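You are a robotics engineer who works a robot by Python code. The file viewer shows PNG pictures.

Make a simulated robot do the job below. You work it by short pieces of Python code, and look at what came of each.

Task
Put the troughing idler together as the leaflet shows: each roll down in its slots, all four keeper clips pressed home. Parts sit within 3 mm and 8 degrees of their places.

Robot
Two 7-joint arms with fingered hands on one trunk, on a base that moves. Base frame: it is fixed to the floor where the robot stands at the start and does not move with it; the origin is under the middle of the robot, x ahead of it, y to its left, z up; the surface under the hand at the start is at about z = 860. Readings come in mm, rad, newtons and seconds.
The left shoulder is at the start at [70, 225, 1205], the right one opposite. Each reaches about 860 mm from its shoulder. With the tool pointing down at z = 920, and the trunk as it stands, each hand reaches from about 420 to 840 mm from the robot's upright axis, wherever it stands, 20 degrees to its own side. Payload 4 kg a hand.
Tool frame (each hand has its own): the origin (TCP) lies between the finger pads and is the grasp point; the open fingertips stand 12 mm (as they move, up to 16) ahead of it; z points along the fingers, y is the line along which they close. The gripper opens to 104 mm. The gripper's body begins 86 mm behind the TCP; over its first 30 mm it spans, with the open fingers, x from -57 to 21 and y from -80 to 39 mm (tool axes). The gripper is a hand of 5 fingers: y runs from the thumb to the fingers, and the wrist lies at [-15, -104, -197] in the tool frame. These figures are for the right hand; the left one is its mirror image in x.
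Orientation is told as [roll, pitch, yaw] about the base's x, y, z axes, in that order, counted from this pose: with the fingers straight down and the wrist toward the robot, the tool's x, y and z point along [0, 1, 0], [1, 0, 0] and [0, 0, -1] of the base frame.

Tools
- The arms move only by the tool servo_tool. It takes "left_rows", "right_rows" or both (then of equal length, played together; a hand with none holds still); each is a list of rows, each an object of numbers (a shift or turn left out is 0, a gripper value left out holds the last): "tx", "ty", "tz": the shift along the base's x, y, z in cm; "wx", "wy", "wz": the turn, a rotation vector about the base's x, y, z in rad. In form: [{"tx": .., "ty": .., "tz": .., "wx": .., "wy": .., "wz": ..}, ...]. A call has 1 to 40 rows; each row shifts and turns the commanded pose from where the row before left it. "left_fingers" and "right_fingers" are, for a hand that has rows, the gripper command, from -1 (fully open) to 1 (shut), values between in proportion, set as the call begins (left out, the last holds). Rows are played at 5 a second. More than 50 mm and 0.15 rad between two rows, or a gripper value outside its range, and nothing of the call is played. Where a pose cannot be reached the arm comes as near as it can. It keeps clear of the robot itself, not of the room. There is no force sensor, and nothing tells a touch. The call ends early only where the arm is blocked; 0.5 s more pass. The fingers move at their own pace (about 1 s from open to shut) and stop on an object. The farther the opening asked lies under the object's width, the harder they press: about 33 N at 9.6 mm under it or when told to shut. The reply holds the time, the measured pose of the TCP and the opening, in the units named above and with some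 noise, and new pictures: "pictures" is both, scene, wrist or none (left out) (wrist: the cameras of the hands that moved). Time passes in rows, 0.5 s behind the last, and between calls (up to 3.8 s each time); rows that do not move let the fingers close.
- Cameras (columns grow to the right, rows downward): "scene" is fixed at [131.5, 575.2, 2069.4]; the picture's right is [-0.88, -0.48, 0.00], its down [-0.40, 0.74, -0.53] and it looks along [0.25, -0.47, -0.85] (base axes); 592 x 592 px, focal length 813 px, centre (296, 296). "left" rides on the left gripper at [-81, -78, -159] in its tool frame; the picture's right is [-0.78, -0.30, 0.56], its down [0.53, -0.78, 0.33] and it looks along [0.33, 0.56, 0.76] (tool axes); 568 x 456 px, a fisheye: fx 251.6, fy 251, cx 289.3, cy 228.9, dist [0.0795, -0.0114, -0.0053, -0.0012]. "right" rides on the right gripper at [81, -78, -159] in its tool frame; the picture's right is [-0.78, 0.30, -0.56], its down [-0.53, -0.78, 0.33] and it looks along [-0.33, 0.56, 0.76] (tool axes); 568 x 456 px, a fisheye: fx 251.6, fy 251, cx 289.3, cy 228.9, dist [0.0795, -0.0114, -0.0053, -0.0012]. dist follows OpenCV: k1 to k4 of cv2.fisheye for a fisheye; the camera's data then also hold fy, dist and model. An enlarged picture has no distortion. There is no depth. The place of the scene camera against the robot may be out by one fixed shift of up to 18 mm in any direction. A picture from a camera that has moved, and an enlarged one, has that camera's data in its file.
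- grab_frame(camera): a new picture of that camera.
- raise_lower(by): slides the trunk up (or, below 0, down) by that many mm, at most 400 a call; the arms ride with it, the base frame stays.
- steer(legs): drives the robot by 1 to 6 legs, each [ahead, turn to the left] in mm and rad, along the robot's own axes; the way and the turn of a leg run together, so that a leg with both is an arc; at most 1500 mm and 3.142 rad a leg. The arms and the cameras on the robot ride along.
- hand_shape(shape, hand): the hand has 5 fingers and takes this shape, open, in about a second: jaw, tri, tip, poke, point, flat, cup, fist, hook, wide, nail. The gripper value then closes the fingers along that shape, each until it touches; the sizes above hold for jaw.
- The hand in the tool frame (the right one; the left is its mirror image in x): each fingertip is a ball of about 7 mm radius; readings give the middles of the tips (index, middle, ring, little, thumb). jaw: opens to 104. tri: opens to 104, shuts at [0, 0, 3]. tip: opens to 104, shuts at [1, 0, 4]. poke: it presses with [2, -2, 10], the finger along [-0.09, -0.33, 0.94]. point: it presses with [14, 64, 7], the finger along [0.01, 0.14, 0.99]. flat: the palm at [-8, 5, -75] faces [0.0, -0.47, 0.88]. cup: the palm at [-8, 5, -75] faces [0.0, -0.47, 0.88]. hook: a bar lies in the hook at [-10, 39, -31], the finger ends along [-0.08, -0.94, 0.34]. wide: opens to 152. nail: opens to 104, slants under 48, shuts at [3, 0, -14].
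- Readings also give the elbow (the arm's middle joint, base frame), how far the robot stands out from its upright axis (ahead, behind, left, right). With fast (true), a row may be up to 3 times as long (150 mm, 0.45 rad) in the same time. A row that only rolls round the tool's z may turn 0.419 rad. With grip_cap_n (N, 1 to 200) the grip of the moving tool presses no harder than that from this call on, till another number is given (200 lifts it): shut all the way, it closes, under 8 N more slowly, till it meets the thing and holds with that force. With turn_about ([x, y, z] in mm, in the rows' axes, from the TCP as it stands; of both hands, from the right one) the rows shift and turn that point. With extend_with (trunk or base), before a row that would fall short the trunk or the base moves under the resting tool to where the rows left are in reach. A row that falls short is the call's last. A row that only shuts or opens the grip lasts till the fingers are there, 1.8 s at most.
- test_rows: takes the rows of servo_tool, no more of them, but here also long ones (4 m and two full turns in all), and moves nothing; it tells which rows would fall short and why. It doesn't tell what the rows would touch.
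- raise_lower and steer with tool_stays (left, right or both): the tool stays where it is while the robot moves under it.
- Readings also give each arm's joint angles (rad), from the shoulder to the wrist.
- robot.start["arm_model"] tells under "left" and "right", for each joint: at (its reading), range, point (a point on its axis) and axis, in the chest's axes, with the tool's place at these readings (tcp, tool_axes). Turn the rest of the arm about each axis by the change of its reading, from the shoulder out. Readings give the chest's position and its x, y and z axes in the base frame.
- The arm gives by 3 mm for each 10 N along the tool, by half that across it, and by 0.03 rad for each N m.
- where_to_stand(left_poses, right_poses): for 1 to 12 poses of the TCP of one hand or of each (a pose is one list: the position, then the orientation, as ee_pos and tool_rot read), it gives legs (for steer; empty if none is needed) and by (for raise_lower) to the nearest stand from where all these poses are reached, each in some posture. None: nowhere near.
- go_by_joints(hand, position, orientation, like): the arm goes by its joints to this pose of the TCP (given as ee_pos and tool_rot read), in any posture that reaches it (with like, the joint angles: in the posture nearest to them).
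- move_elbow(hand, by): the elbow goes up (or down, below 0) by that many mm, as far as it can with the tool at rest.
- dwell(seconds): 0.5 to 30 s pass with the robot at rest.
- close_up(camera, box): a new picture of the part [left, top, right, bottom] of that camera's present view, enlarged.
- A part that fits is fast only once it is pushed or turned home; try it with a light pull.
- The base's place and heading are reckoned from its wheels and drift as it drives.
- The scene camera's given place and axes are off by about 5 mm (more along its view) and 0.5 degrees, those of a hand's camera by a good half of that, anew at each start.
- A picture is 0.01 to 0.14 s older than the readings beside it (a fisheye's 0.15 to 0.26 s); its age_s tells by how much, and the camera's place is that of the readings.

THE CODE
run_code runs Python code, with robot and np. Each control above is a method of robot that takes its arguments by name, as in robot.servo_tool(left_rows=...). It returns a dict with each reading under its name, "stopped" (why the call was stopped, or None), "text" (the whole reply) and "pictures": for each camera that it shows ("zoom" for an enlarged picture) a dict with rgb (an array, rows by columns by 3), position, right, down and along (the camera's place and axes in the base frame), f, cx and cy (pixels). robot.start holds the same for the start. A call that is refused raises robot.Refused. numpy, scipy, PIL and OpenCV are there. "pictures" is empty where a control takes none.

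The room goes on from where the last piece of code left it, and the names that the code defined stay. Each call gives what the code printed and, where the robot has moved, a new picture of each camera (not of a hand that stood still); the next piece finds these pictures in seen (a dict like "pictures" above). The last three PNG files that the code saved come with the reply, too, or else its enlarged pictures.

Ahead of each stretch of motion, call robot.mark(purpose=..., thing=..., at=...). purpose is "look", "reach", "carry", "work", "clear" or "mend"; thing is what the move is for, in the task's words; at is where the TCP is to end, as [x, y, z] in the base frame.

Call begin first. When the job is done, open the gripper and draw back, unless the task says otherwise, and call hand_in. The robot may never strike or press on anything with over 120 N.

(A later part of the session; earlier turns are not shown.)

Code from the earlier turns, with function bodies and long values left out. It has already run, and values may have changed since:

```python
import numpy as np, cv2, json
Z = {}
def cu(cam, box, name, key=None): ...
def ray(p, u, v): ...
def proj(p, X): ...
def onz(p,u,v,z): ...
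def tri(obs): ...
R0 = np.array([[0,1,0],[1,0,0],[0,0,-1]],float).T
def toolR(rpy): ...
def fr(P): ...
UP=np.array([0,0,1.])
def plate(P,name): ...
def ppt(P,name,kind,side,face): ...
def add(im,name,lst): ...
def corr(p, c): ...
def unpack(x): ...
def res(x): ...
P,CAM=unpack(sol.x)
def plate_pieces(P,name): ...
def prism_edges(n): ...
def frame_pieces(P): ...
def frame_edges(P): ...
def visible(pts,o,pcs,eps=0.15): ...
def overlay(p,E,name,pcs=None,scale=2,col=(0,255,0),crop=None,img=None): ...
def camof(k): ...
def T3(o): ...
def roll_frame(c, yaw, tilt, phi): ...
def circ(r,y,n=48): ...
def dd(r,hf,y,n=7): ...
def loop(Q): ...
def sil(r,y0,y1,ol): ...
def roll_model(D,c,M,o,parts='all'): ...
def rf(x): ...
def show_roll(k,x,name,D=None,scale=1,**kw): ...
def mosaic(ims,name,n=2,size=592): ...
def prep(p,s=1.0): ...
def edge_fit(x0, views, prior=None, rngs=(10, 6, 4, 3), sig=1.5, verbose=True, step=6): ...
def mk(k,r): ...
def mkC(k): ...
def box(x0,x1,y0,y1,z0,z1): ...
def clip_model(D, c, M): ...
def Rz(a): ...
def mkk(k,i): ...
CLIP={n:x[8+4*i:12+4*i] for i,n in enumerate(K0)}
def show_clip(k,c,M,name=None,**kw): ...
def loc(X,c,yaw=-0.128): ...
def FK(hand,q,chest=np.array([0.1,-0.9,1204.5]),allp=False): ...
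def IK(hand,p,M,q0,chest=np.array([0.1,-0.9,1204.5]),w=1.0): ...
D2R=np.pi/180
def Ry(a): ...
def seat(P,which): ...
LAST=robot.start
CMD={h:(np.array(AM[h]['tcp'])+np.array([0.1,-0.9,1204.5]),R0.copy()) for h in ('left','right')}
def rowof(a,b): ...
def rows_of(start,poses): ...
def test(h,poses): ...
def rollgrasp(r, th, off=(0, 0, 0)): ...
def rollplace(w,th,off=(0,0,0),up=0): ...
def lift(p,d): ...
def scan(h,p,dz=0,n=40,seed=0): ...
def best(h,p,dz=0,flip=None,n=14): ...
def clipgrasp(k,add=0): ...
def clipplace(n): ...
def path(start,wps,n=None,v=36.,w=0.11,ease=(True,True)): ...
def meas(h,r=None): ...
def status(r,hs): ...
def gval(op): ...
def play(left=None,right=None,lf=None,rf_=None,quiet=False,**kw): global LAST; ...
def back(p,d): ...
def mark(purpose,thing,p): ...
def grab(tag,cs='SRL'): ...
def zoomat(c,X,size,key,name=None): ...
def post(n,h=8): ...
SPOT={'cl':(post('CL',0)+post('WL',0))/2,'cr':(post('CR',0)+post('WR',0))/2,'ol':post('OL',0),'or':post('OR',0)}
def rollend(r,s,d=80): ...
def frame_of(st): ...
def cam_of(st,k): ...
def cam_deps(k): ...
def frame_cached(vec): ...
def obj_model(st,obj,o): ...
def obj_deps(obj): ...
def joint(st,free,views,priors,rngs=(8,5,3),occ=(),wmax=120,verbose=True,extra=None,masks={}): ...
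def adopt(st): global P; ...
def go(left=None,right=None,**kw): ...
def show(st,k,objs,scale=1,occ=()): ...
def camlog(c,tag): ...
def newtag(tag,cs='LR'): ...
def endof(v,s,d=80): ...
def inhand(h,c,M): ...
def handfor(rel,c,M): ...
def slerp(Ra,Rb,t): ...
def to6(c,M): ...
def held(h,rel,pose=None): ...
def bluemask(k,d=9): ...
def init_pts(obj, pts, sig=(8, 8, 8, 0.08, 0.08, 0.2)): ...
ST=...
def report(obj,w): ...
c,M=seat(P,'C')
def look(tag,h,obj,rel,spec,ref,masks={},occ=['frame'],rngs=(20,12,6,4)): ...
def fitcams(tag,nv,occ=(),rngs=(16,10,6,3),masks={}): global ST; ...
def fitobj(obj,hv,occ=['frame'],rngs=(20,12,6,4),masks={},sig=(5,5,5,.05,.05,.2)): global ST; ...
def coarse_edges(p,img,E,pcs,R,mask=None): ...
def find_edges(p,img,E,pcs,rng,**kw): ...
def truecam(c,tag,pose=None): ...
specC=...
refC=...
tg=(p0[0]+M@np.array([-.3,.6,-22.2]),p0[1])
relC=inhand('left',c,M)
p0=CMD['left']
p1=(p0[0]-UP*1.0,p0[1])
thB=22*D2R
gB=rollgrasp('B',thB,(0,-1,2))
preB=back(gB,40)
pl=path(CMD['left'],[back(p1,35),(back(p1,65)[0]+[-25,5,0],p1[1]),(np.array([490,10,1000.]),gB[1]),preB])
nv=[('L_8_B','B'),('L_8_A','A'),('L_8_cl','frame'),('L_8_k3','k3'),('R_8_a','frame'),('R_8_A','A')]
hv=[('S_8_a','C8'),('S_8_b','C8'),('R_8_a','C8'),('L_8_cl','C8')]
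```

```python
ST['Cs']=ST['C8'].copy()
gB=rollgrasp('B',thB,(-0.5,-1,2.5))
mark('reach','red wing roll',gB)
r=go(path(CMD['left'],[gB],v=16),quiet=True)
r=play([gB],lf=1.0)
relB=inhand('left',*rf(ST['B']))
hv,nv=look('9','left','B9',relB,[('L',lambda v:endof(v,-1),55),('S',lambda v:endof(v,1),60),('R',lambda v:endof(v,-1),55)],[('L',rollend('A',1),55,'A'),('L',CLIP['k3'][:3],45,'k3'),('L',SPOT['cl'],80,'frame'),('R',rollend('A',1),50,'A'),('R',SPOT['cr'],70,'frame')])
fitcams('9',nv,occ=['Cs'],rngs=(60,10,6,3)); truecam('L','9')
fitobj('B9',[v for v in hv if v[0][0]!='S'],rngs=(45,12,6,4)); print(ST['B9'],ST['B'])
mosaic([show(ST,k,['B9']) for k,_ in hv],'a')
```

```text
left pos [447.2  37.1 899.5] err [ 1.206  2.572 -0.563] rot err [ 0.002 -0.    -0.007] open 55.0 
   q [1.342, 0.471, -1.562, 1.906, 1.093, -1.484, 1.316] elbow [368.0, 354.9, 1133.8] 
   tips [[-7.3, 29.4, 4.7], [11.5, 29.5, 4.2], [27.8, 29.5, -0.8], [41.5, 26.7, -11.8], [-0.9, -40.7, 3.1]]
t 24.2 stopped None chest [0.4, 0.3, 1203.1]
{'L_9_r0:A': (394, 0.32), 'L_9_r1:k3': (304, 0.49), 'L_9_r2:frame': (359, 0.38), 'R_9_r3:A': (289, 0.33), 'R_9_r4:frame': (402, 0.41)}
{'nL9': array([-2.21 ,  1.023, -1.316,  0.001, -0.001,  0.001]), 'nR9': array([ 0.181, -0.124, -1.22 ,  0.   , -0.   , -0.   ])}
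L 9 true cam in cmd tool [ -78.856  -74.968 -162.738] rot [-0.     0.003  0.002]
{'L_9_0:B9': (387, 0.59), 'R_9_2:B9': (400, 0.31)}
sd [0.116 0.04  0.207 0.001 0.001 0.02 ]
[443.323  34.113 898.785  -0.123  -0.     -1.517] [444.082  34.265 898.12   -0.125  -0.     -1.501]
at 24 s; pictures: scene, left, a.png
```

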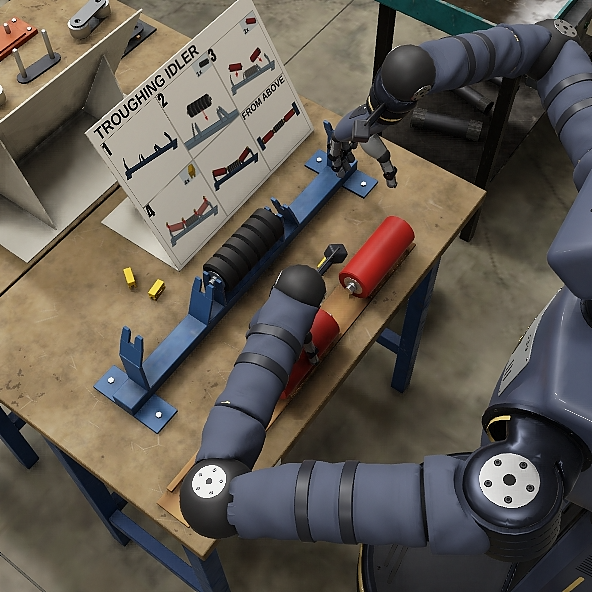

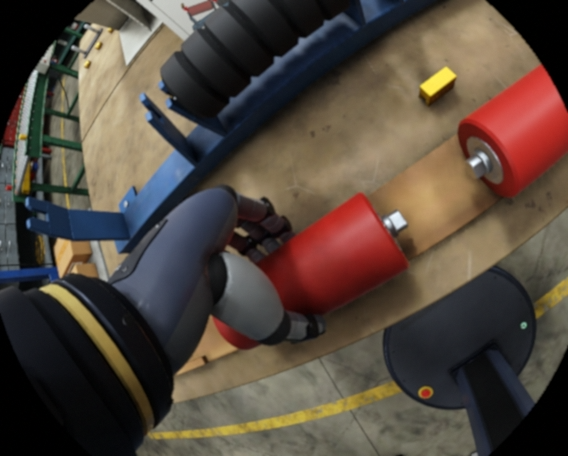

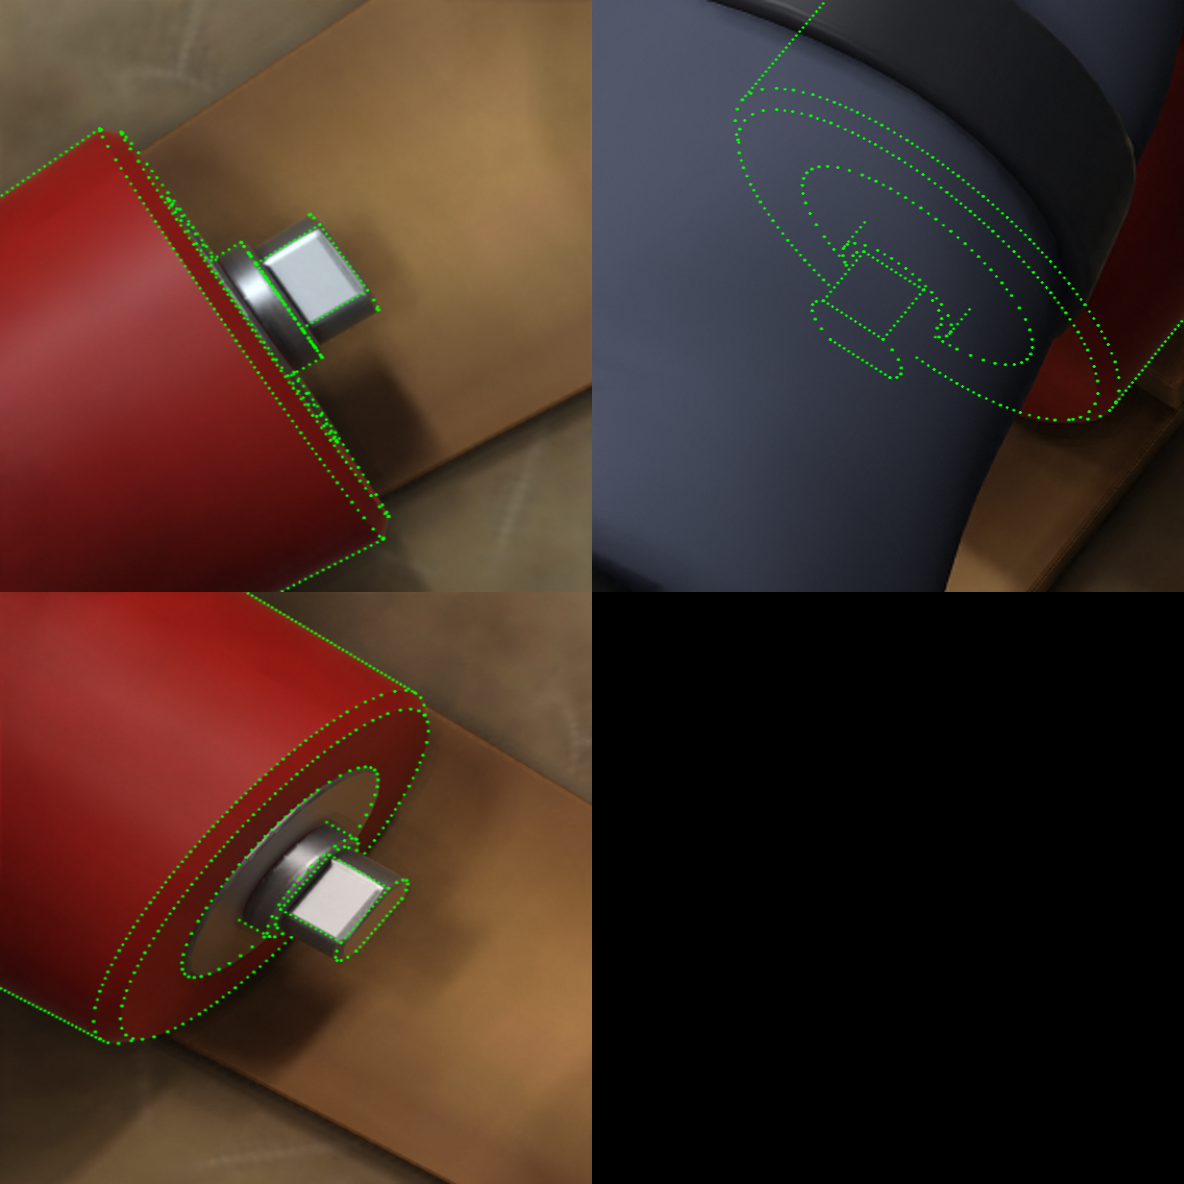

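```python
vB=ST['B9'].copy(); vB[5]+=np.pi
relB=inhand('left',*rf(vB)); print(relB[0]); relB=(np.array([relB[0][0]+1,-3.5,relB[0][2]]),relB[1])
cL,ML=seat(P,'L')
hov=handfor(relB,cL+ML[:,2]*55,ML); R1,R2=gB[1],hov[1]
wps=[(gB[0]+[2,0,30],R1),(np.array([475,45,985.]),slerp(R1,R2,.3)),(np.array([545,80,1040.]),slerp(R1,R2,.85)),(hov[0]+ML@np.array([-35,0,14]),R2),hov]
pl=path(CMD['left'],wps,v=30,w=.115); print(len(pl))
q=np.array(LAST['left_joint angles'])
for p in pl[::2]+[pl[-1]]:
    q,e=IK('left',*p,q); pts=FK('left',q,allp=True)[2]; print(p[0].round(),q.round(2),pts[3].round(),pts[5].round())
mark('carry','red wing roll',hov)
r=go(pl)
```

```text
[-0.746 -1.93   2.158]
20
[446.  35. 910.] [ 1.35  0.47 -1.55  1.91  1.11 -1.5   1.32] [ 366.  357. 1140.] [ 426.   52. 1133.]
[455.  36. 955.] [ 1.43  0.49 -1.52  1.98  1.1  -1.55  1.34] [ 368.  361. 1164.] [ 413.   54. 1174.]
[465.  41. 973.] [ 1.46  0.51 -1.55  2.11  0.9  -1.56  1.4 ] [ 365.  369. 1173.] [ 378.   59. 1178.]
[478.  46. 988.] [ 1.48  0.54 -1.6   2.21  0.67 -1.58  1.44] [ 362.  377. 1177.] [ 349.   66. 1170.]
[ 491.   53. 1004.] [ 1.48  0.57 -1.67  2.29  0.42 -1.59  1.47] [ 357.  386. 1178.] [ 327.   78. 1154.]
[ 506.   62. 1018.] [ 1.47  0.61 -1.77  2.34  0.12 -1.58  1.48] [ 350.  397. 1174.] [ 314.   92. 1130.]
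[ 523.   71. 1030.] [ 1.46  0.65 -1.87  2.33 -0.19 -1.55  1.51] [ 341.  410. 1167.] [ 314.  108. 1098.]
[ 546.   80. 1041.] [ 1.44  0.69 -1.97  2.26 -0.5  -1.49  1.57] [ 333.  420. 1161.] [ 328.  125. 1063.]
[ 579.   90. 1050.] [ 1.42  0.7  -2.04  2.1  -0.78 -1.43  1.68] [ 330.  422. 1157.] [ 363.  142. 1026.]
[ 619.   91. 1040.] [ 1.42  0.66 -2.03  1.95 -0.8  -1.35  1.77] [ 337.  412. 1155.] [ 404.  144. 1012.]
[ 625.   91. 1037.] [ 1.42  0.65 -2.03  1.92 -0.8  -1.34  1.79] [ 338.  410. 1154.] [ 410.  144. 1009.]
left pos [ 626.    91.7 1038.1] err [0.675 0.518 1.039] rot err [0.002 0.002 0.002] open 49.4 
   q [1.408, 0.654, -2.018, 1.923, -0.803, -1.34, 1.773] elbow [339.1, 412.9, 1155.3] 
   tips [[-4.8, 28.1, 4.6], [10.8, 27.8, 4.0], [27.6, 27.8, -0.8], [42.5, 25.5, -12.5], [-0.3, -42.9, 2.8]]
t 29.3 stopped None chest [1.5, 0.4, 1204.8]
at 29 s; pictures: scene, left
```

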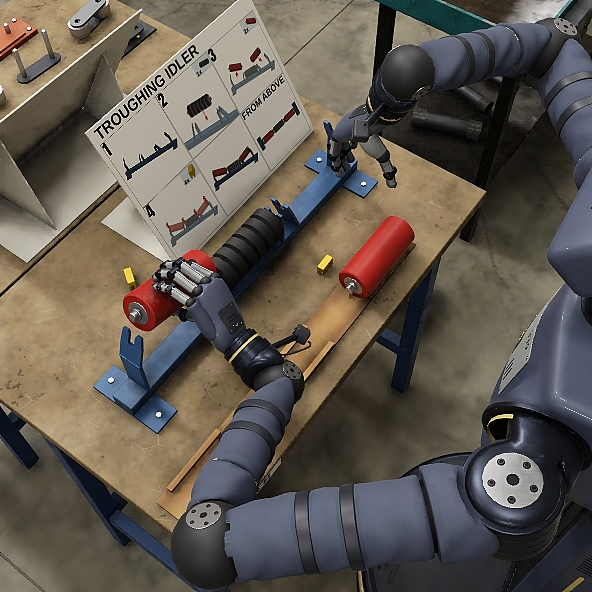

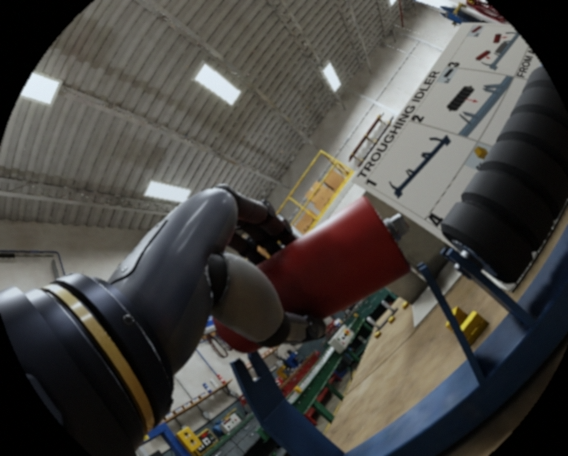

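```python
uL=ML[:,2]
specB=[('L',lambda v:endof(v,-1)-uL*12,70),('S',lambda v:endof(v,1)-uL*15,85),('R',lambda v:endof(v,-1)-uL*12,75),('S',lambda v:endof(v,-1),75)]
refB=[('L',SPOT['cl'],75,'frame'),('L',SPOT['ol'],65,'frame'),('R',rollend('A',1),50,'A'),('R',SPOT['cr'],70,'frame'),('R',SPOT['cl'],70,'frame')]
hv,nv=look('10','left','B10',relB,specB,refB)
fitcams('10',nv,occ=['Cs','B10'],rngs=(60,10,6,3)); truecam('L','10')
fitobj('B10',hv,rngs=(70,12,6,4),occ=['frame','Cs']); report('B10','L')
mosaic([show(ST,k,['B10','frame'],occ=['Cs']) for k,_ in hv+nv[:2]],'a',n=3,size=520)
```

```text
{'L_10_r0:frame': (435, 0.28), 'L_10_r1:frame': (280, 0.71), 'R_10_r2:A': (290, 0.33), 'R_10_r3:frame': (412, 0.38), 'R_10_r4:frame': (274, 0.41)}
{'nL10': array([ 1.348,  3.416,  2.208,  0.   , -0.   ,  0.001]), 'nR10': array([ 1.073, -1.295,  0.076,  0.   ,  0.001, -0.   ])}
L 10 true cam in cmd tool [ -79.291  -77.767 -158.711] rot [ 0.002 -0.    -0.003]
{'L_10_0:B10': (224, 1.5), 'S_10_1:B10': (380, 0.38), 'R_10_2:B10': (347, 0.37), 'S_10_3:B10': (137, 0.81)}
sd [0.046 0.036 0.061 0.001 0.001 0.022]
centre (w,s,u) [ 3.907 -1.787 49.218] rot [-0.155 -2.523  1.592] deg; left end [ 1.623 80.581 48.945] right end [  6.192 -84.155  49.491]
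at 29 s; pictures: a.png
```

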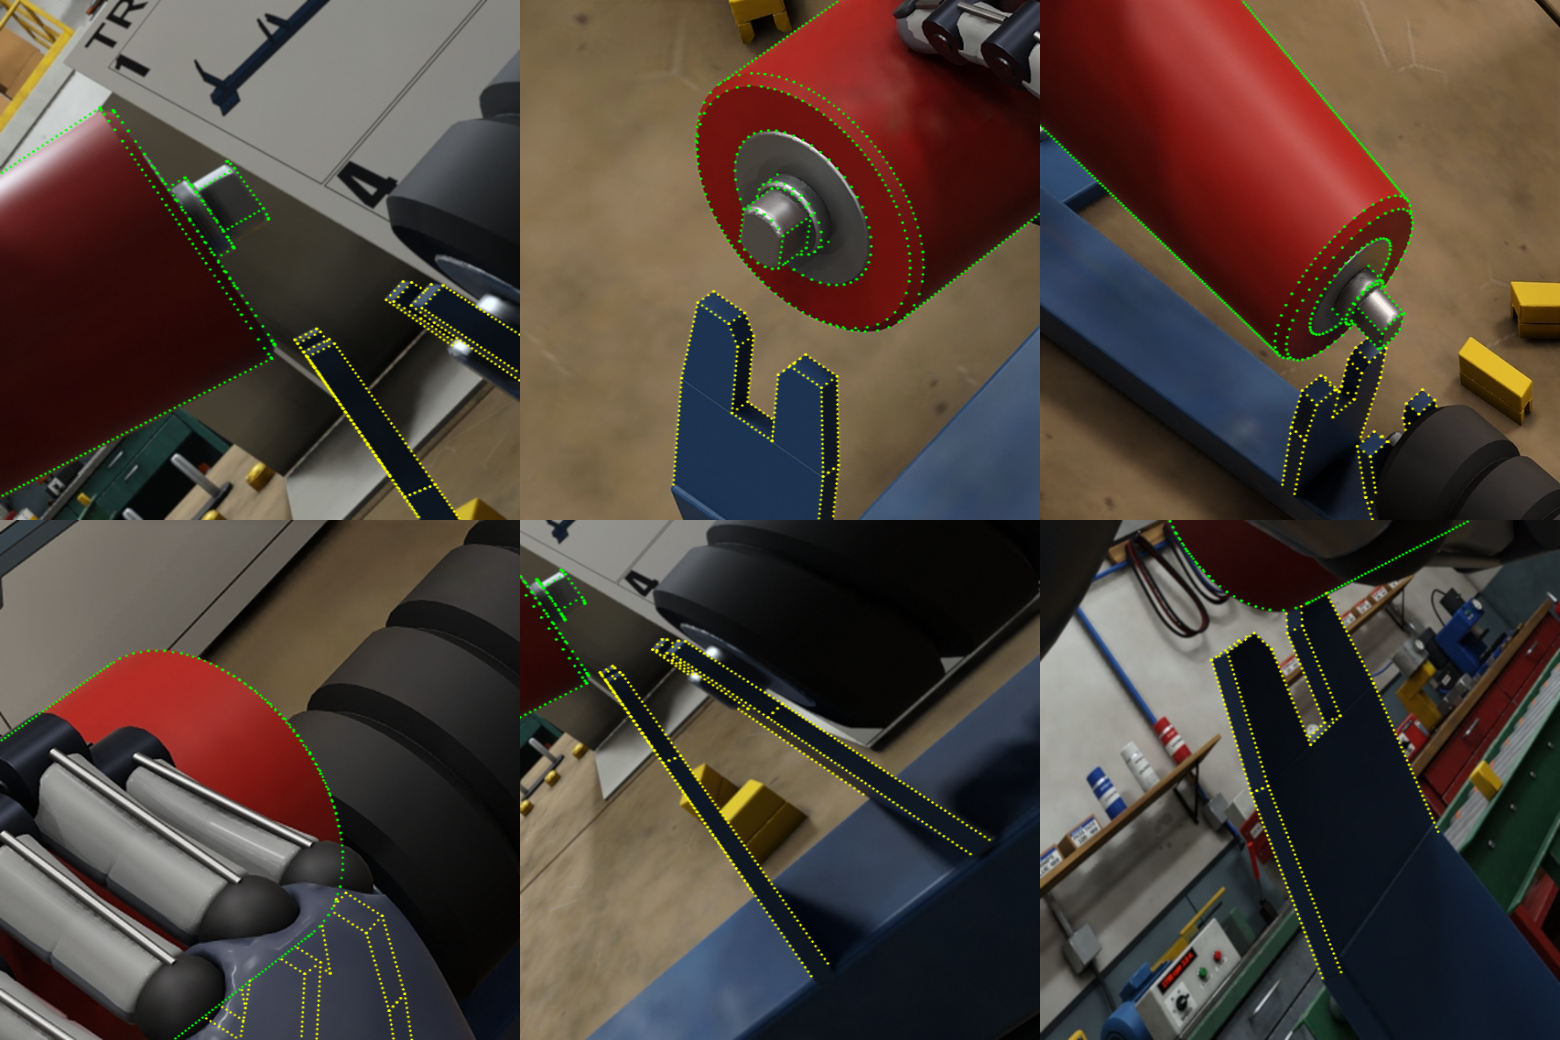

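```python
relB=inhand('left',*rf(ST['B10']))
tg=handfor(relB,cL+uL*25,ML)
mark('carry','red wing roll',tg)
r=go(path(CMD['left'],[handfor(relB,cL+uL*38,ML),tg],v=9))
specB=[('L',lambda v:endof(v,-1)-uL*8,60),('S',lambda v:endof(v,1)-uL*8,70),('R',lambda v:endof(v,-1)-uL*6,65)]
hv,nv=look('11','left','B11',relB,specB,refB)
fitcams('11',nv,occ=['Cs','B11'],rngs=(60,10,6,3)); truecam('L','11')
fitobj('B11',hv,rngs=(60,12,6,4),occ=['frame','Cs']); report('B11','L')
mosaic([show(ST,k,['B11','frame'],occ=['Cs']) for k,_ in hv+nv[1:2]],'a')
```

```text
left pos [ 624.1  100.4 1016.7] err [ 0.936 -1.104  1.563] rot err [0.004 0.001 0.001] open 52.2 
   q [1.388, 0.684, -2.028, 1.92, -0.806, -1.295, 1.798] elbow [330.8, 420.1, 1149.5] 
   tips [[-4.8, 28.1, 4.6], [10.8, 27.8, 4.0], [27.4, 28.1, -0.6], [42.5, 25.5, -12.5], [-0.3, -42.9, 2.8]]
t 30.8 stopped None chest [1.5, 0.4, 1204.8]
{'L_11_r0:frame': (463, 0.29), 'L_11_r1:frame': (161, 0.56), 'R_11_r2:A': (294, 0.32), 'R_11_r3:frame': (411, 0.39), 'R_11_r4:frame': (253, 0.4)}
{'nL11': array([-0.974,  1.17 ,  1.519, -0.   , -0.001,  0.   ]), 'nR11': array([ 0.997, -1.348,  0.011,  0.   ,  0.001, -0.   ])}
L 11 true cam in cmd tool [ -78.503  -75.205 -161.07 ] rot [ 0.001 -0.002 -0.001]
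{'L_11_0:B11': (348, 0.68), 'S_11_1:B11': (393, 0.29), 'R_11_2:B11': (350, 0.47)}
sd [0.048 0.033 0.054 0.001 0.001 0.02 ]
centre (w,s,u) [-0.479  0.348 27.846] rot [-0.404  0.521 -0.577] deg; left end [ 0.348 82.742 27.261] right end [ -1.306 -82.046  28.431]
at 31 s; pictures: scene, left, a.png
```

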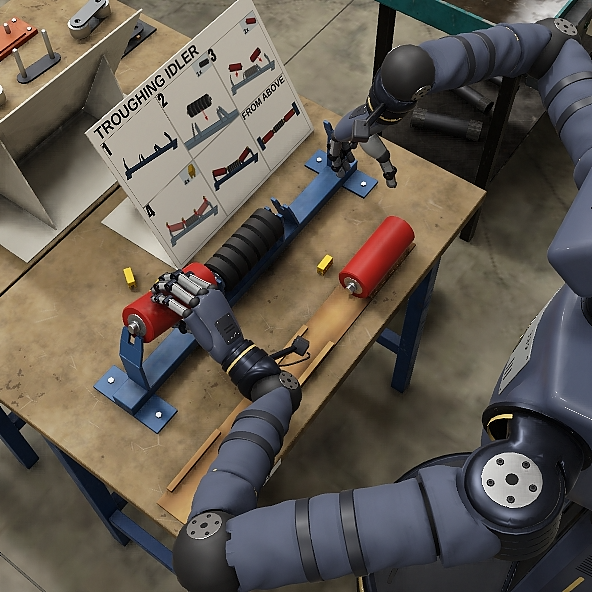

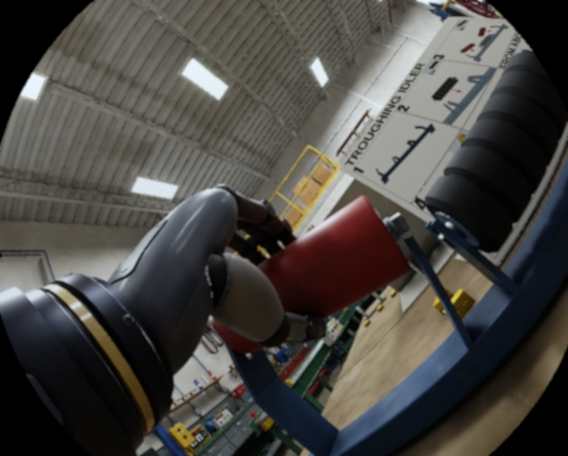

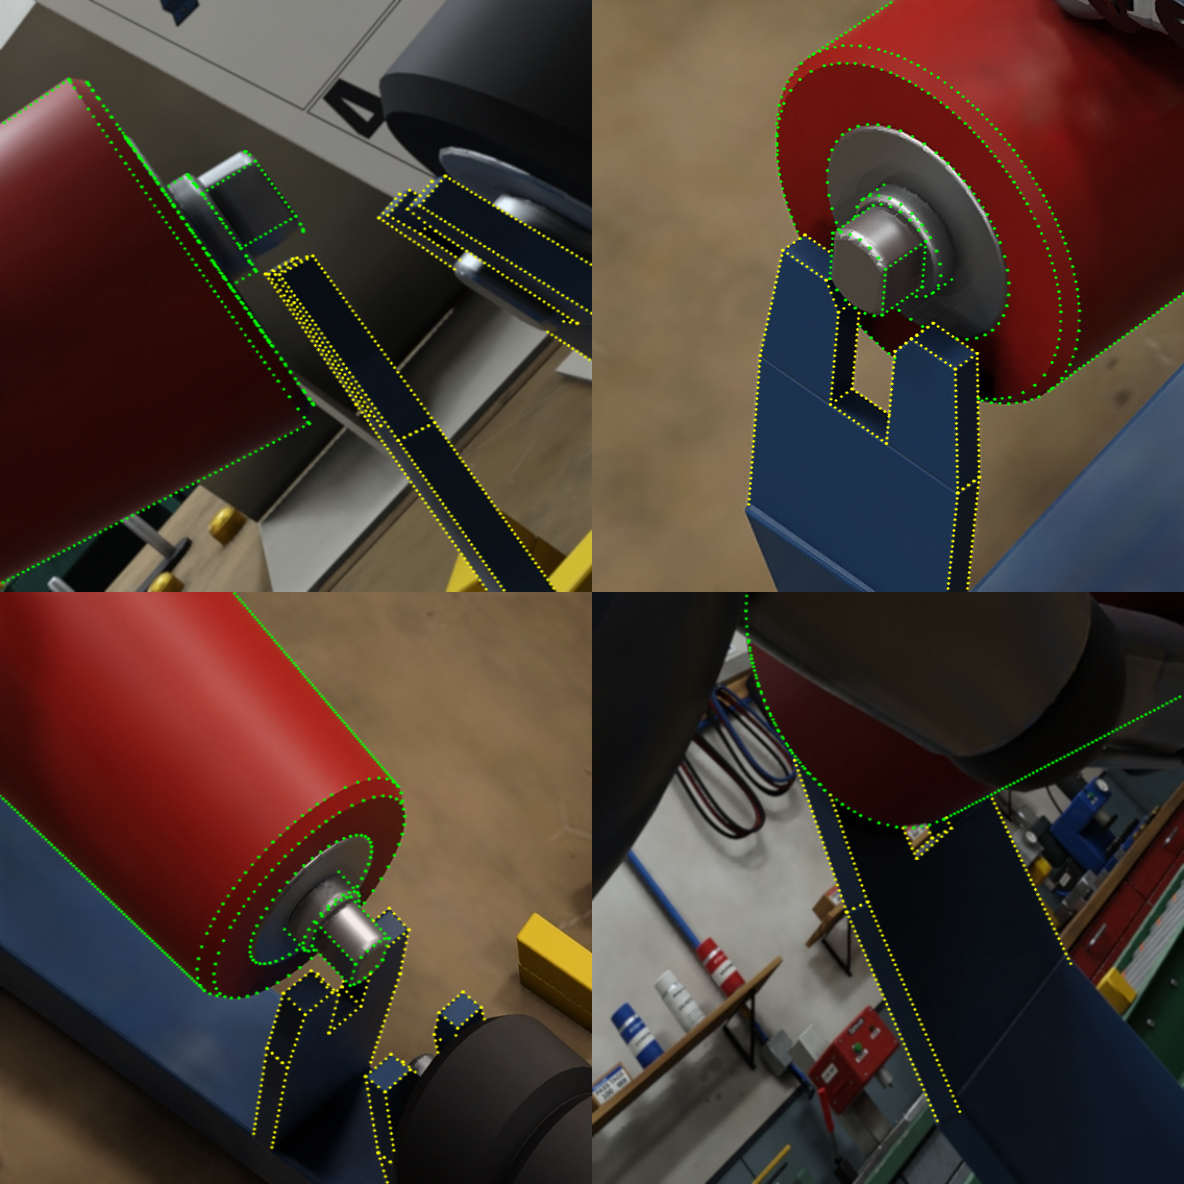

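```python
relB=inhand('left',*rf(ST['B11']))
full=handfor(relB,cL+uL*22,ML); p0=CMD['left']; plain=(p0[0]-uL*5.85,p0[1])
mid=(.7*full[0]+.3*plain[0],slerp(plain[1],full[1],.7)); tg=(mid[0]-uL*23.5,mid[1])
mark('carry','red wing roll',tg)
r=go(path(p0,[mid,tg],v=5.5))
relB=inhand('left',cL,ML)
specB=[('L',lambda v:endof(v,-1),60),('S',lambda v:endof(v,1),70),('R',lambda v:endof(v,-1),65)]
hv,nv=look('12','left','B12',relB,specB,refB)
fitcams('12',nv,occ=['Cs','B12'],rngs=(60,10,6,3)); truecam('L','12')
fitobj('B12',hv,rngs=(60,12,6,4),occ=['frame','Cs']); report('B12','L')
mosaic([show(ST,k,['B12','frame'],occ=['Cs']) for k,_ in hv],'a',n=3,size=520)
```

```text
left pos [625.  111.5 990.2] err [0.345 0.367 2.769] rot err [0.006 0.003 0.002] open 48.4 
   q [1.353, 0.679, -2.058, 1.869, -0.86, -1.311, 1.845] elbow [330.0, 418.9, 1138.0] 
   tips [[-4.8, 28.1, 4.6], [10.8, 27.8, 4.0], [27.4, 27.5, 0.8], [42.5, 25.5, -12.5], [-0.3, -42.9, 2.8]]
t 32.8 stopped None chest [1.1, -0.3, 1202.1]
{'L_12_r0:frame': (466, 0.41), 'L_12_r1:frame': (101, 0.58), 'R_12_r2:A': (288, 0.32), 'R_12_r3:frame': (401, 0.38), 'R_12_r4:frame': (261, 0.49)}
{'nL12': array([ 0.108,  2.117,  1.298, -0.   , -0.001, -0.   ]), 'nR12': array([ 0.879, -1.286, -0.16 ,  0.   ,  0.002,  0.   ])}
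L 12 true cam in cmd tool [ -79.025  -73.329 -160.962] rot [ 0.004  0.002 -0.001]
{'L_12_0:B12': (350, 0.61), 'S_12_1:B12': (325, 0.22), 'R_12_2:B12': (298, 0.34)}
sd [0.047 0.032 0.053 0.001 0.001 0.024]
centre (w,s,u) [0.165 0.303 0.053] rot [-0.047 -0.317  0.024] deg; left end [ 0.131 82.703 -0.015] right end [  0.199 -82.097   0.12 ]
at 33 s; pictures: scene, left, a.png
```

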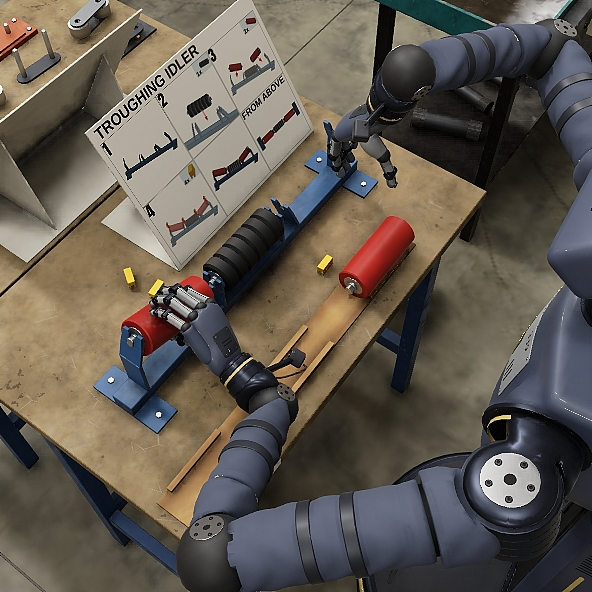

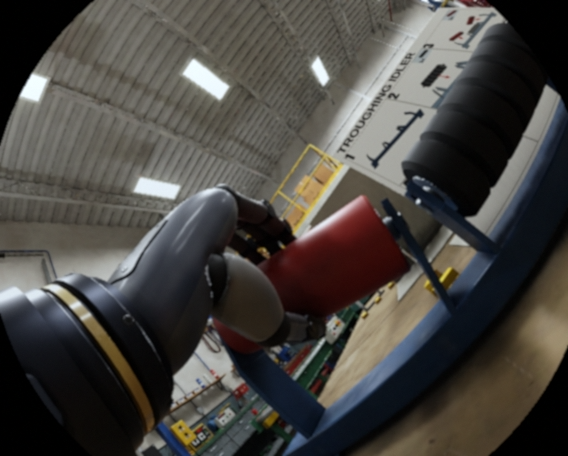

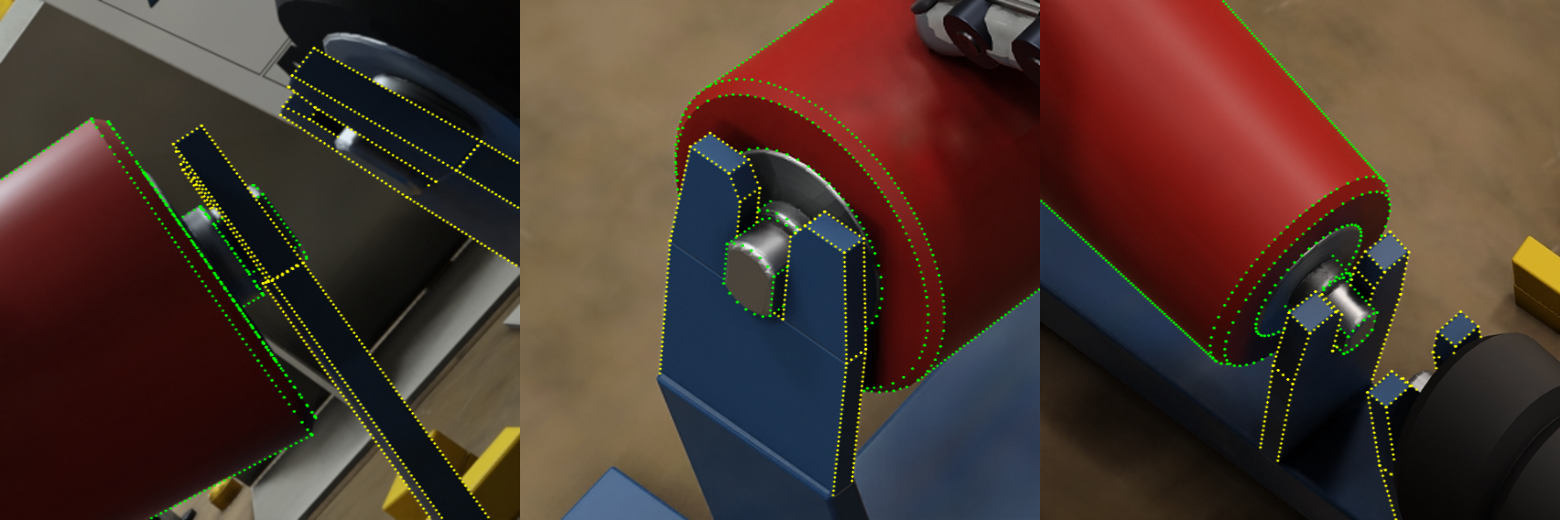

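```python
ST['Bs']=to6(cL-ML[:,1]*1.0,ML)
def sh(p,dx): return (p[0]-np.array([dx,0,0]),p[1])
gA=rollgrasp('A',22*D2R,(0,-1,2.5)); pA=rollplace('R',(22-54.7)*D2R); 
for dx,dz in ((0,-80),(0,-130),(0,-180),(50,-80),(50,-130)):
    print('dx,dz',dx,dz)
    for nm,p in (('gA',gA),('gA+60',lift(gA,60)),('pA',pA),('pA+60',lift(pA,60)),('k3',clipgrasp('k3')),('k4',clipgrasp('k4')),('OR',lift(clipplace('OR'),30))):
        print('  R',nm,best('right',sh(p,dx),dz,True))
    for nm,p in (('k3',clipgrasp('k3')),('CR',lift(clipplace('CR'),40)),('k1',clipgrasp('k1')),('k2',clipgrasp('k2')),('CL',lift(clipplace('CL'),40)),('OL',lift(clipplace('OL'),40))):
        print('  L',nm,best('left',sh(p,dx),dz,False))
```

```text
dx,dz 0 -80
  R gA (0.0, 0.3, array([ 1.61,  1.  , -1.62,  2.21, -1.82,  1.49, -1.79]), array([ 265., -493., 1130.]))
  R gA+60 (0.0, 0.32, array([ 1.89,  0.99, -1.73,  2.19, -1.62,  1.49, -1.81]), array([ 259., -490., 1184.]))
  R pA (0.0, 0.06, array([ 2.01,  0.87, -2.22,  2.2 , -2.81,  1.36, -1.59]), array([ 278., -469., 1209.]))
  R pA+60 (0.0, 0.22, array([ 2.1 ,  0.91, -2.1 ,  2.21, -2.64,  1.36, -1.74]), array([ 260., -477., 1225.]))
  R k3 (0.0, 0.35, array([ 1.93,  0.26, -2.2 ,  1.68, -1.4 ,  1.66, -0.24]), array([ 376., -296., 1228.]))
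  R k4 (0.0, 0.61, array([ 1.75,  1.18, -1.94,  1.8 , -2.21,  1.4 , -1.44]), array([ 212., -524., 1142.]))
  R OR (0.0, 0.56, array([ 2.18,  0.9 , -1.97,  1.8 , -1.9 ,  1.45, -2.26]), array([ 255., -472., 1245.]))
  L k3 (0.0, 0.49, array([ 1.37,  0.09, -1.45,  1.33,  1.64, -1.04, -0.49]), array([ 394.,  234., 1063.]))
  L CR (0.0, 0.29, array([ 1.73, -0.11, -1.52,  1.17,  1.11, -1.41,  1.19]), array([ 391.,  166., 1177.]))
  L k1 (8.0, 0.09, array([ 1.44, -0.13, -0.71,  0.13,  1.04, -0.96, -0.61]), array([ 395.,  168., 1098.]))
  L k2 (22.0, 0.09, array([ 1.45, -0.09, -0.7 ,  0.13,  1.32, -1.35, -1.44]), array([ 397.,  182., 1100.]))
  L CL (0.0, 0.68, array([ 1.77,  0.35, -1.58,  1.53,  1.18, -1.33,  1.12]), array([ 381.,  318., 1186.]))
  L OL (0.0, 0.61, array([ 2.02,  0.56, -1.79,  1.55,  1.25, -1.39,  0.77]), array([ 333.,  382., 1247.]))
dx,dz 0 -130
  R gA (0.0, 0.31, array([ 1.84,  0.99, -1.72,  2.2 , -1.66,  1.49, -1.81]), array([ 261., -491., 1125.]))
  R gA+60 (0.0, 0.36, array([ 2.11,  0.96, -1.83,  2.15, -1.46,  1.49, -1.86]), array([ 249., -485., 1177.]))
  R pA (0.0, 0.19, array([ 2.09,  0.91, -2.13,  2.21, -2.67,  1.36, -1.71]), array([ 263., -475., 1174.]))
  R pA+60 (0.0, 0.33, array([ 2.17,  0.93, -2.01,  2.18, -2.51,  1.36, -1.86]), array([ 250., -479., 1188.]))
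  R k3 (0.0, 0.33, array([ 2.07,  0.25, -2.22,  1.7 , -1.29,  1.68, -0.3 ]), array([ 360., -294., 1218.]))
  R k4 (0.0, 0.54, array([ 1.9 ,  1.18, -1.97,  1.81, -2.13,  1.47, -1.5 ]), array([ 206., -525., 1113.]))
  R OR (0.0, 0.53, array([ 2.3 ,  0.85, -2.  ,  1.73, -1.8 ,  1.48, -2.34]), array([ 248., -462., 1222.]))
  L k3 (0.0, 0.49, array([ 1.46,  0.09, -1.42,  1.35,  1.71, -1.1 , -0.46]), array([ 399.,  234., 1043.]))
  L CR (0.0, 0.27, array([ 1.85, -0.13, -1.52,  1.11,  1.23, -1.42,  1.14]), array([ 382.,  161., 1164.]))
  L k1 (6.0, 0.09, array([ 1.53, -0.12, -0.87,  0.13,  1.2 , -1.02, -0.57]), array([ 396.,  169., 1074.]))
  L k2 (21.0, 0.09, array([ 1.52, -0.09, -0.7 ,  0.13,  1.33, -1.41, -1.39]), array([ 398.,  182., 1075.]))
  L CL (0.0, 0.64, array([ 1.86,  0.33, -1.56,  1.48,  1.27, -1.37,  1.06]), array([ 375.,  313., 1164.]))
  L OL (0.0, 0.6, array([ 2.12,  0.52, -1.81,  1.47,  1.36, -1.41,  0.69]), array([ 324.,  372., 1226.]))
dx,dz 0 -180
  R gA (0.0, 0.35, array([ 2.07,  0.96, -1.81,  2.16, -1.49,  1.49, -1.84]), array([ 251., -486., 1118.]))
  R gA+60 (0.0, 0.43, array([ 2.32,  0.91, -1.92,  2.08, -1.31,  1.5 , -1.92]), array([ 233., -476., 1167.]))
  R pA (0.0, 0.33, array([ 2.16,  0.93, -2.03,  2.19, -2.53,  1.36, -1.83]), array([ 251., -479., 1136.]))
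  R pA+60 (0.0, 0.39, array([ 2.12,  0.94, -1.78,  2.12, -2.41,  1.43, -2.03]), array([ 251., -482., 1130.]))
  R k3 (0.0, 0.31, array([ 2.2 ,  0.24, -2.24,  1.68, -1.19,  1.7 , -0.37]), array([ 339., -289., 1205.]))
  R k4 (0.0, 0.48, array([ 2.05,  1.17, -2.02,  1.8 , -2.04,  1.53, -1.56]), array([ 203., -523., 1084.]))
  R OR (0.0, 0.5, array([ 2.39,  0.8 , -2.01,  1.63, -1.71,  1.51, -2.42]), array([ 242., -450., 1196.]))
  L k3 (0.0, 0.48, array([ 1.56,  0.08, -1.39,  1.33,  1.78, -1.15, -0.44]), array([ 400.,  232., 1024.]))
  L CR (0.0, 0.24, array([ 1.96, -0.16, -1.53,  1.01,  1.34, -1.44,  1.07]), array([ 369.,  152., 1147.]))
  L k1 (8.0, 0.09, array([ 1.59, -0.14, -0.46,  0.13,  0.8 , -1.11, -0.56]), array([ 395.,  169., 1049.]))
  L k2 (22.0, 0.09, array([ 1.62, -0.08, -1.02,  0.13,  1.65, -1.45, -1.34]), array([ 397.,  182., 1050.]))
  L CL (0.0, 0.61, array([ 1.96,  0.31, -1.57,  1.4 ,  1.38, -1.39,  1.  ]), array([ 366.,  305., 1147.]))
  L OL (0.0, 0.58, array([ 2.22,  0.47, -1.85,  1.36,  1.47, -1.43,  0.6 ]), array([ 313.,  357., 1204.]))
dx,dz 50 -80
  R gA (0.0, 0.12, array([ 1.65,  1.06, -1.67,  2.39, -1.82,  1.49, -1.68]), array([ 247., -505., 1137.]))
  R gA+60 (0.0, 0.14, array([ 1.96,  1.05, -1.77,  2.37, -1.6 ,  1.5 , -1.71]), array([ 239., -502., 1189.]))
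  R pA (0.0, 0.03, array([ 2.02,  0.94, -2.22,  2.38, -2.83,  1.48, -1.57]), array([ 262., -483., 1204.]))
  R pA+60 (0.0, 0.13, array([ 2.13,  0.98, -2.1 ,  2.38, -2.64,  1.47, -1.72]), array([ 242., -491., 1221.]))
  R k3 (0.0, 0.37, array([ 1.97,  0.29, -2.2 ,  1.88, -1.37,  1.64, -0.09]), array([ 370., -304., 1239.]))
  R k4 (0.0, 0.52, array([ 1.73,  1.32, -1.91,  1.99, -2.26,  1.46, -1.41]), array([ 171., -541., 1134.]))
  R OR (0.0, 0.5, array([ 2.27,  0.99, -2.01,  1.99, -1.89,  1.51, -2.19]), array([ 226., -492., 1245.]))
  L k3 (0.0, 0.54, array([ 1.36,  0.14, -1.46,  1.55,  1.54, -1.02, -0.3 ]), array([ 393.,  250., 1058.]))
  L CR (0.0, 0.33, array([ 1.78, -0.07, -1.55,  1.38,  1.14, -1.46,  1.36]), array([ 391.,  181., 1192.]))
  L k1 (0.0, 0.6, array([ 1.41,  0.2 , -1.35,  0.81,  1.42, -0.95, -0.14]), array([ 393.,  271., 1075.]))
  L k2 (0.0, 0.52, array([ 1.39,  0.12, -1.19,  0.57,  1.77, -1.34, -1.19]), array([ 396.,  245., 1073.]))
  L CL (0.0, 0.65, array([ 1.83,  0.4 , -1.63,  1.74,  1.2 , -1.36,  1.27]), array([ 372.,  335., 1202.]))
  L OL (0.0, 0.6, array([ 2.13,  0.62, -1.87,  1.76,  1.3 , -1.4 ,  0.89]), array([ 309.,  401., 1268.]))
dx,dz 50 -130
  R gA (0.0, 0.14, array([ 1.91,  1.05, -1.75,  2.38, -1.63,  1.5 , -1.7 ]), array([ 241., -503., 1131.]))
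  R gA+60 (0.0, 0.19, array([ 2.2 ,  1.02, -1.86,  2.32, -1.42,  1.5 , -1.76]), array([ 226., -497., 1181.]))
  R pA (0.0, 0.13, array([ 2.11,  0.98, -2.12,  2.39, -2.68,  1.47, -1.69]), array([ 245., -490., 1168.]))
  R pA+60 (0.0, 0.16, array([ 2.22,  1.  , -1.99,  2.35, -2.48,  1.47, -1.83]), array([ 230., -493., 1185.]))
  R k3 (0.0, 0.35, array([ 2.12,  0.28, -2.21,  1.89, -1.26,  1.65, -0.16]), array([ 350., -303., 1231.]))
  R k4 (0.0, 0.48, array([ 1.95,  1.32, -2.  ,  2.  , -2.16,  1.53, -1.47]), array([ 166., -541., 1104.]))
  R OR (0.0, 0.47, array([ 2.39,  0.94, -2.03,  1.91, -1.78,  1.54, -2.27]), array([ 218., -483., 1221.]))
  L k3 (0.0, 0.54, array([ 1.45,  0.13, -1.42,  1.56,  1.61, -1.08, -0.27]), array([ 397.,  249., 1037.]))
  L CR (0.0, 0.32, array([ 1.9 , -0.08, -1.55,  1.33,  1.27, -1.46,  1.31]), array([ 379.,  178., 1181.]))
  L k1 (0.0, 0.61, array([ 1.48,  0.21, -1.33,  0.83,  1.43, -1.03, -0.12]), array([ 396.,  273., 1049.]))
  L k2 (0.0, 0.53, array([ 1.47,  0.13, -1.2 ,  0.59,  1.8 , -1.39, -1.13]), array([ 399.,  249., 1049.]))
  L CL (0.0, 0.63, array([ 1.93,  0.39, -1.61,  1.68,  1.31, -1.38,  1.21]), array([ 363.,  331., 1185.]))
  L OL (0.0, 0.59, array([ 2.24,  0.59, -1.89,  1.68,  1.42, -1.42,  0.81]), array([ 297.,  392., 1246.]))
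at 33 s; pictures: none, as the robot has not moved
```

```python
p0=CMD['left']; p1=(p0[0]-p0[1][:,1]*3,p0[1])
waitL=(np.array([480,60,1040.]),Rz(-60*D2R)@R0)
mark('clear','red wing roll',waitL)
r=play([(p0[0]-p0[1][:,1]*1.0,p0[1]),p1],lf=gval(90),quiet=True)
thA=22*D2R; gA=rollgrasp('A',thA,(0,-1,2.5)); preA=back(gA,40); DZ=140
pl=path(CMD['left'],[back(p1,30),back(p1,58),(np.array([525,95,1025.]),slerp(p1[1],waitL[1],.35)),waitL],w=.125)
pr=path(CMD['right'],[lift(preA,DZ)],n=8)
pr=[CMD['right']]*(len(pl)-8)+pr
r=go(pl,pr)
if r:
    mark('reach','red wing roll',preA)
    r=robot.raise_lower(by=-DZ,tool_stays='left'); LAST=r; CMD['right']=preA; status(r,['left','right'])
```

```text
left pos [ 479.7   59.7 1040.1] err [-0.3 -0.3  0.1] rot err [ 0.005  0.001 -0.004] open 90.6 
   q [2.232, 0.609, -2.278, 2.005, 1.894, -0.482, 0.115] elbow [297.2, 401.8, 1367.3] 
   tips [[-5.2, 52.3, 4.2], [10.6, 52.1, 3.7], [27.9, 53.3, -0.2], [41.8, 50.7, -15.8], [0.1, -52.3, 3.4]]
right pos [ 432.7 -198.2 1077.4] err [ 1.001  1.017 -0.01 ] rot err [0.    0.002 0.005] open 78.1 
   q [1.531, 0.93, -1.197, 2.11, -1.672, 1.799, -1.89] elbow [281.0, -480.6, 1203.1] 
   tips [[6.6, 45.4, 4.3], [-9.9, 45.7, 4.0], [-27.1, 47.5, -0.1], [-42.8, 48.5, -14.3], [-0.1, -46.1, 2.6]]
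t 38.8 stopped None chest [0.7, -0.4, 1205.3]
left pos [ 480.4   59.4 1040.9] err [ 0.4 -0.6  0.9] rot err [ 0.003 -0.002 -0.006] open 90.6 
   q [2.382, 0.656, -2.051, 1.859, 2.206, -0.834, -0.045] elbow [263.6, 414.1, 1257.1] 
   tips [[-5.2, 52.3, 4.2], [10.6, 52.1, 3.7], [27.9, 53.3, -0.2], [41.8, 50.7, -15.8], [0.1, -52.3, 3.4]]
right pos [ 432.7 -198.8  937.6] err [1.001 0.417 0.19 ] rot err [0.001 0.002 0.005] open 78.1 
   q [1.539, 0.932, -1.206, 2.11, -1.667, 1.796, -1.89] elbow [284.0, -478.5, 1065.0] 
   tips [[6.6, 45.4, 4.3], [-9.9, 45.7, 4.0], [-27.1, 47.5, -0.1], [-42.8, 48.5, -14.3], [-0.1, -46.1, 2.6]]
t 41.5 stopped None chest [0.8, -0.1, 1065.0]
at 42 s; pictures: scene, right, left
```

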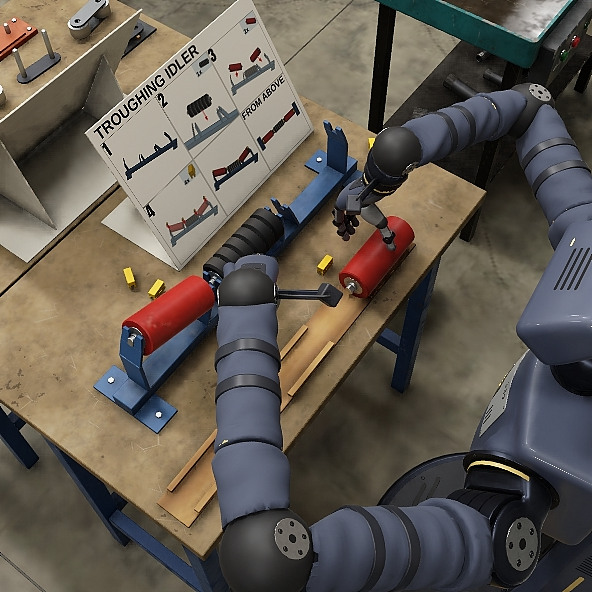

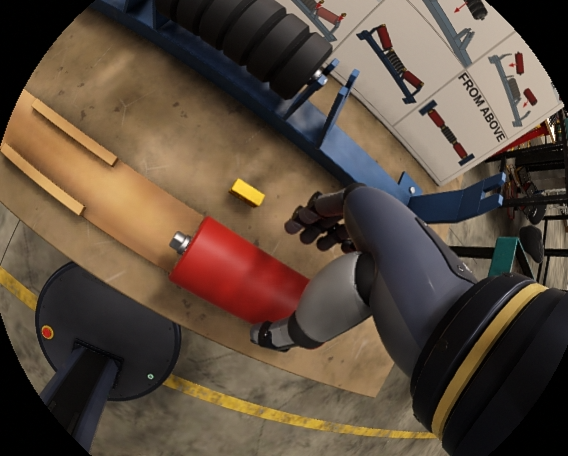

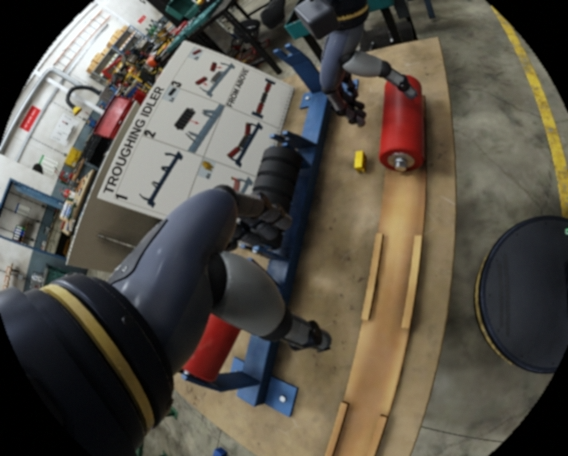

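```python
grab('13'); newtag('13')
zoomat('R',rollend('A',1),55,'R_13_A'); zoomat('R',SPOT['cr'],75,'R_13_cr'); zoomat('R',SPOT['or'],65,'R_13_or'); zoomat('R',CLIP['k3'][:3],45,'R_13_k3')
zoomat('L',rollend('A',1),60,'L_13_A'); zoomat('L',SPOT['cr'],75,'L_13_cr'); zoomat('L',SPOT['or'],65,'L_13_or'); zoomat('L',SPOT['ol'],65,'L_13_ol'); zoomat('L',CLIP['k3'][:3],45,'L_13_k3')
zoomat('S',endof(ST['Bs'],1),65,'S_13_a'); zoomat('S',endof(ST['Bs'],-1),65,'S_13_b'); zoomat('S',SPOT['or'],70,'S_13_or')
nv=[('R_13_A','A'),('R_13_cr','frame'),('R_13_or','frame'),('R_13_k3','k3'),('L_13_A','A'),('L_13_cr','frame'),('L_13_or','frame'),('L_13_ol','frame'),('L_13_k3','k3')]
nv=[v for v in nv if v[0] in Z]
fitcams('13',nv,occ=['Cs','Bs'],rngs=(60,10,6,3)); truecam('L','13'); truecam('R','13')
hv=[('S_13_a','Bs'),('S_13_b','Bs'),('L_13_ol','Bs')]
fitobj('Bs',[v for v in hv if v[0] in Z],rngs=(12,6,4),occ=['frame','Cs']); report('Bs','L')
zoomat('L',preA[0]-UP*10,130,'L_13_hand')
def tipsw(h,pose=None):
    m=pose or CMD[h]; return np.array(LAST[h+'_fingertips'])@m[1].T+m[0]
def draw_balls(im,p,pts,r=7):
    for X in pts:
        u,v=proj(p,X); rr=np.linalg.norm(proj(p,X+p['right']*r)-[u,v]); cv2.circle(im,(int(u),int(v)),int(rr),(0,255,255),1,cv2.LINE_AA)
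    return im
im=draw_balls(show(ST,'L_13_hand',['A']),cam_of(ST,'L_13_hand'),tipsw('right'))
mosaic([show(ST,'S_13_a',['Bs','frame']),show(ST,'S_13_or',['frame']),show(ST,'R_13_or',['frame']),im],'a')
```

```text
{'R_13_A:A': (378, 0.26), 'R_13_cr:frame': (388, 0.32), 'R_13_or:frame': (274, 0.5), 'R_13_k3:k3': (312, 0.58), 'L_13_A:A': (470, 0.31), 'L_13_cr:frame': (348, 0.39), 'L_13_or:frame': (262, 0.48), 'L_13_ol:frame': (150, 0.35), 'L_13_k3:k3': (200, 0.5)}
{'nL13': array([-2.035,  2.235, -0.962, -0.001, -0.001,  0.002]), 'nR13': array([ 0.896, -2.729, -1.234, -0.003, -0.   , -0.   ])}
L 13 true cam in cmd tool [ -78.369  -76.389 -162.188] rot [ 0.001  0.002 -0.   ]
R 13 true cam in cmd tool [  82.317  -74.446 -160.984] rot [0. 0. 0.]
{'S_13_a:Bs': (336, 0.29), 'S_13_b:Bs': (186, 0.35), 'L_13_ol:Bs': (110, 0.49)}
sd [0.038 0.028 0.055 0.001 0.001 0.02 ]
centre (w,s,u) [ 0.044 -0.563  0.115] rot [-0.053 -0.036 -0.031] deg; left end [ 0.089 81.837  0.039] right end [ -0.    -82.963   0.191]
at 42 s; pictures: a.png
```

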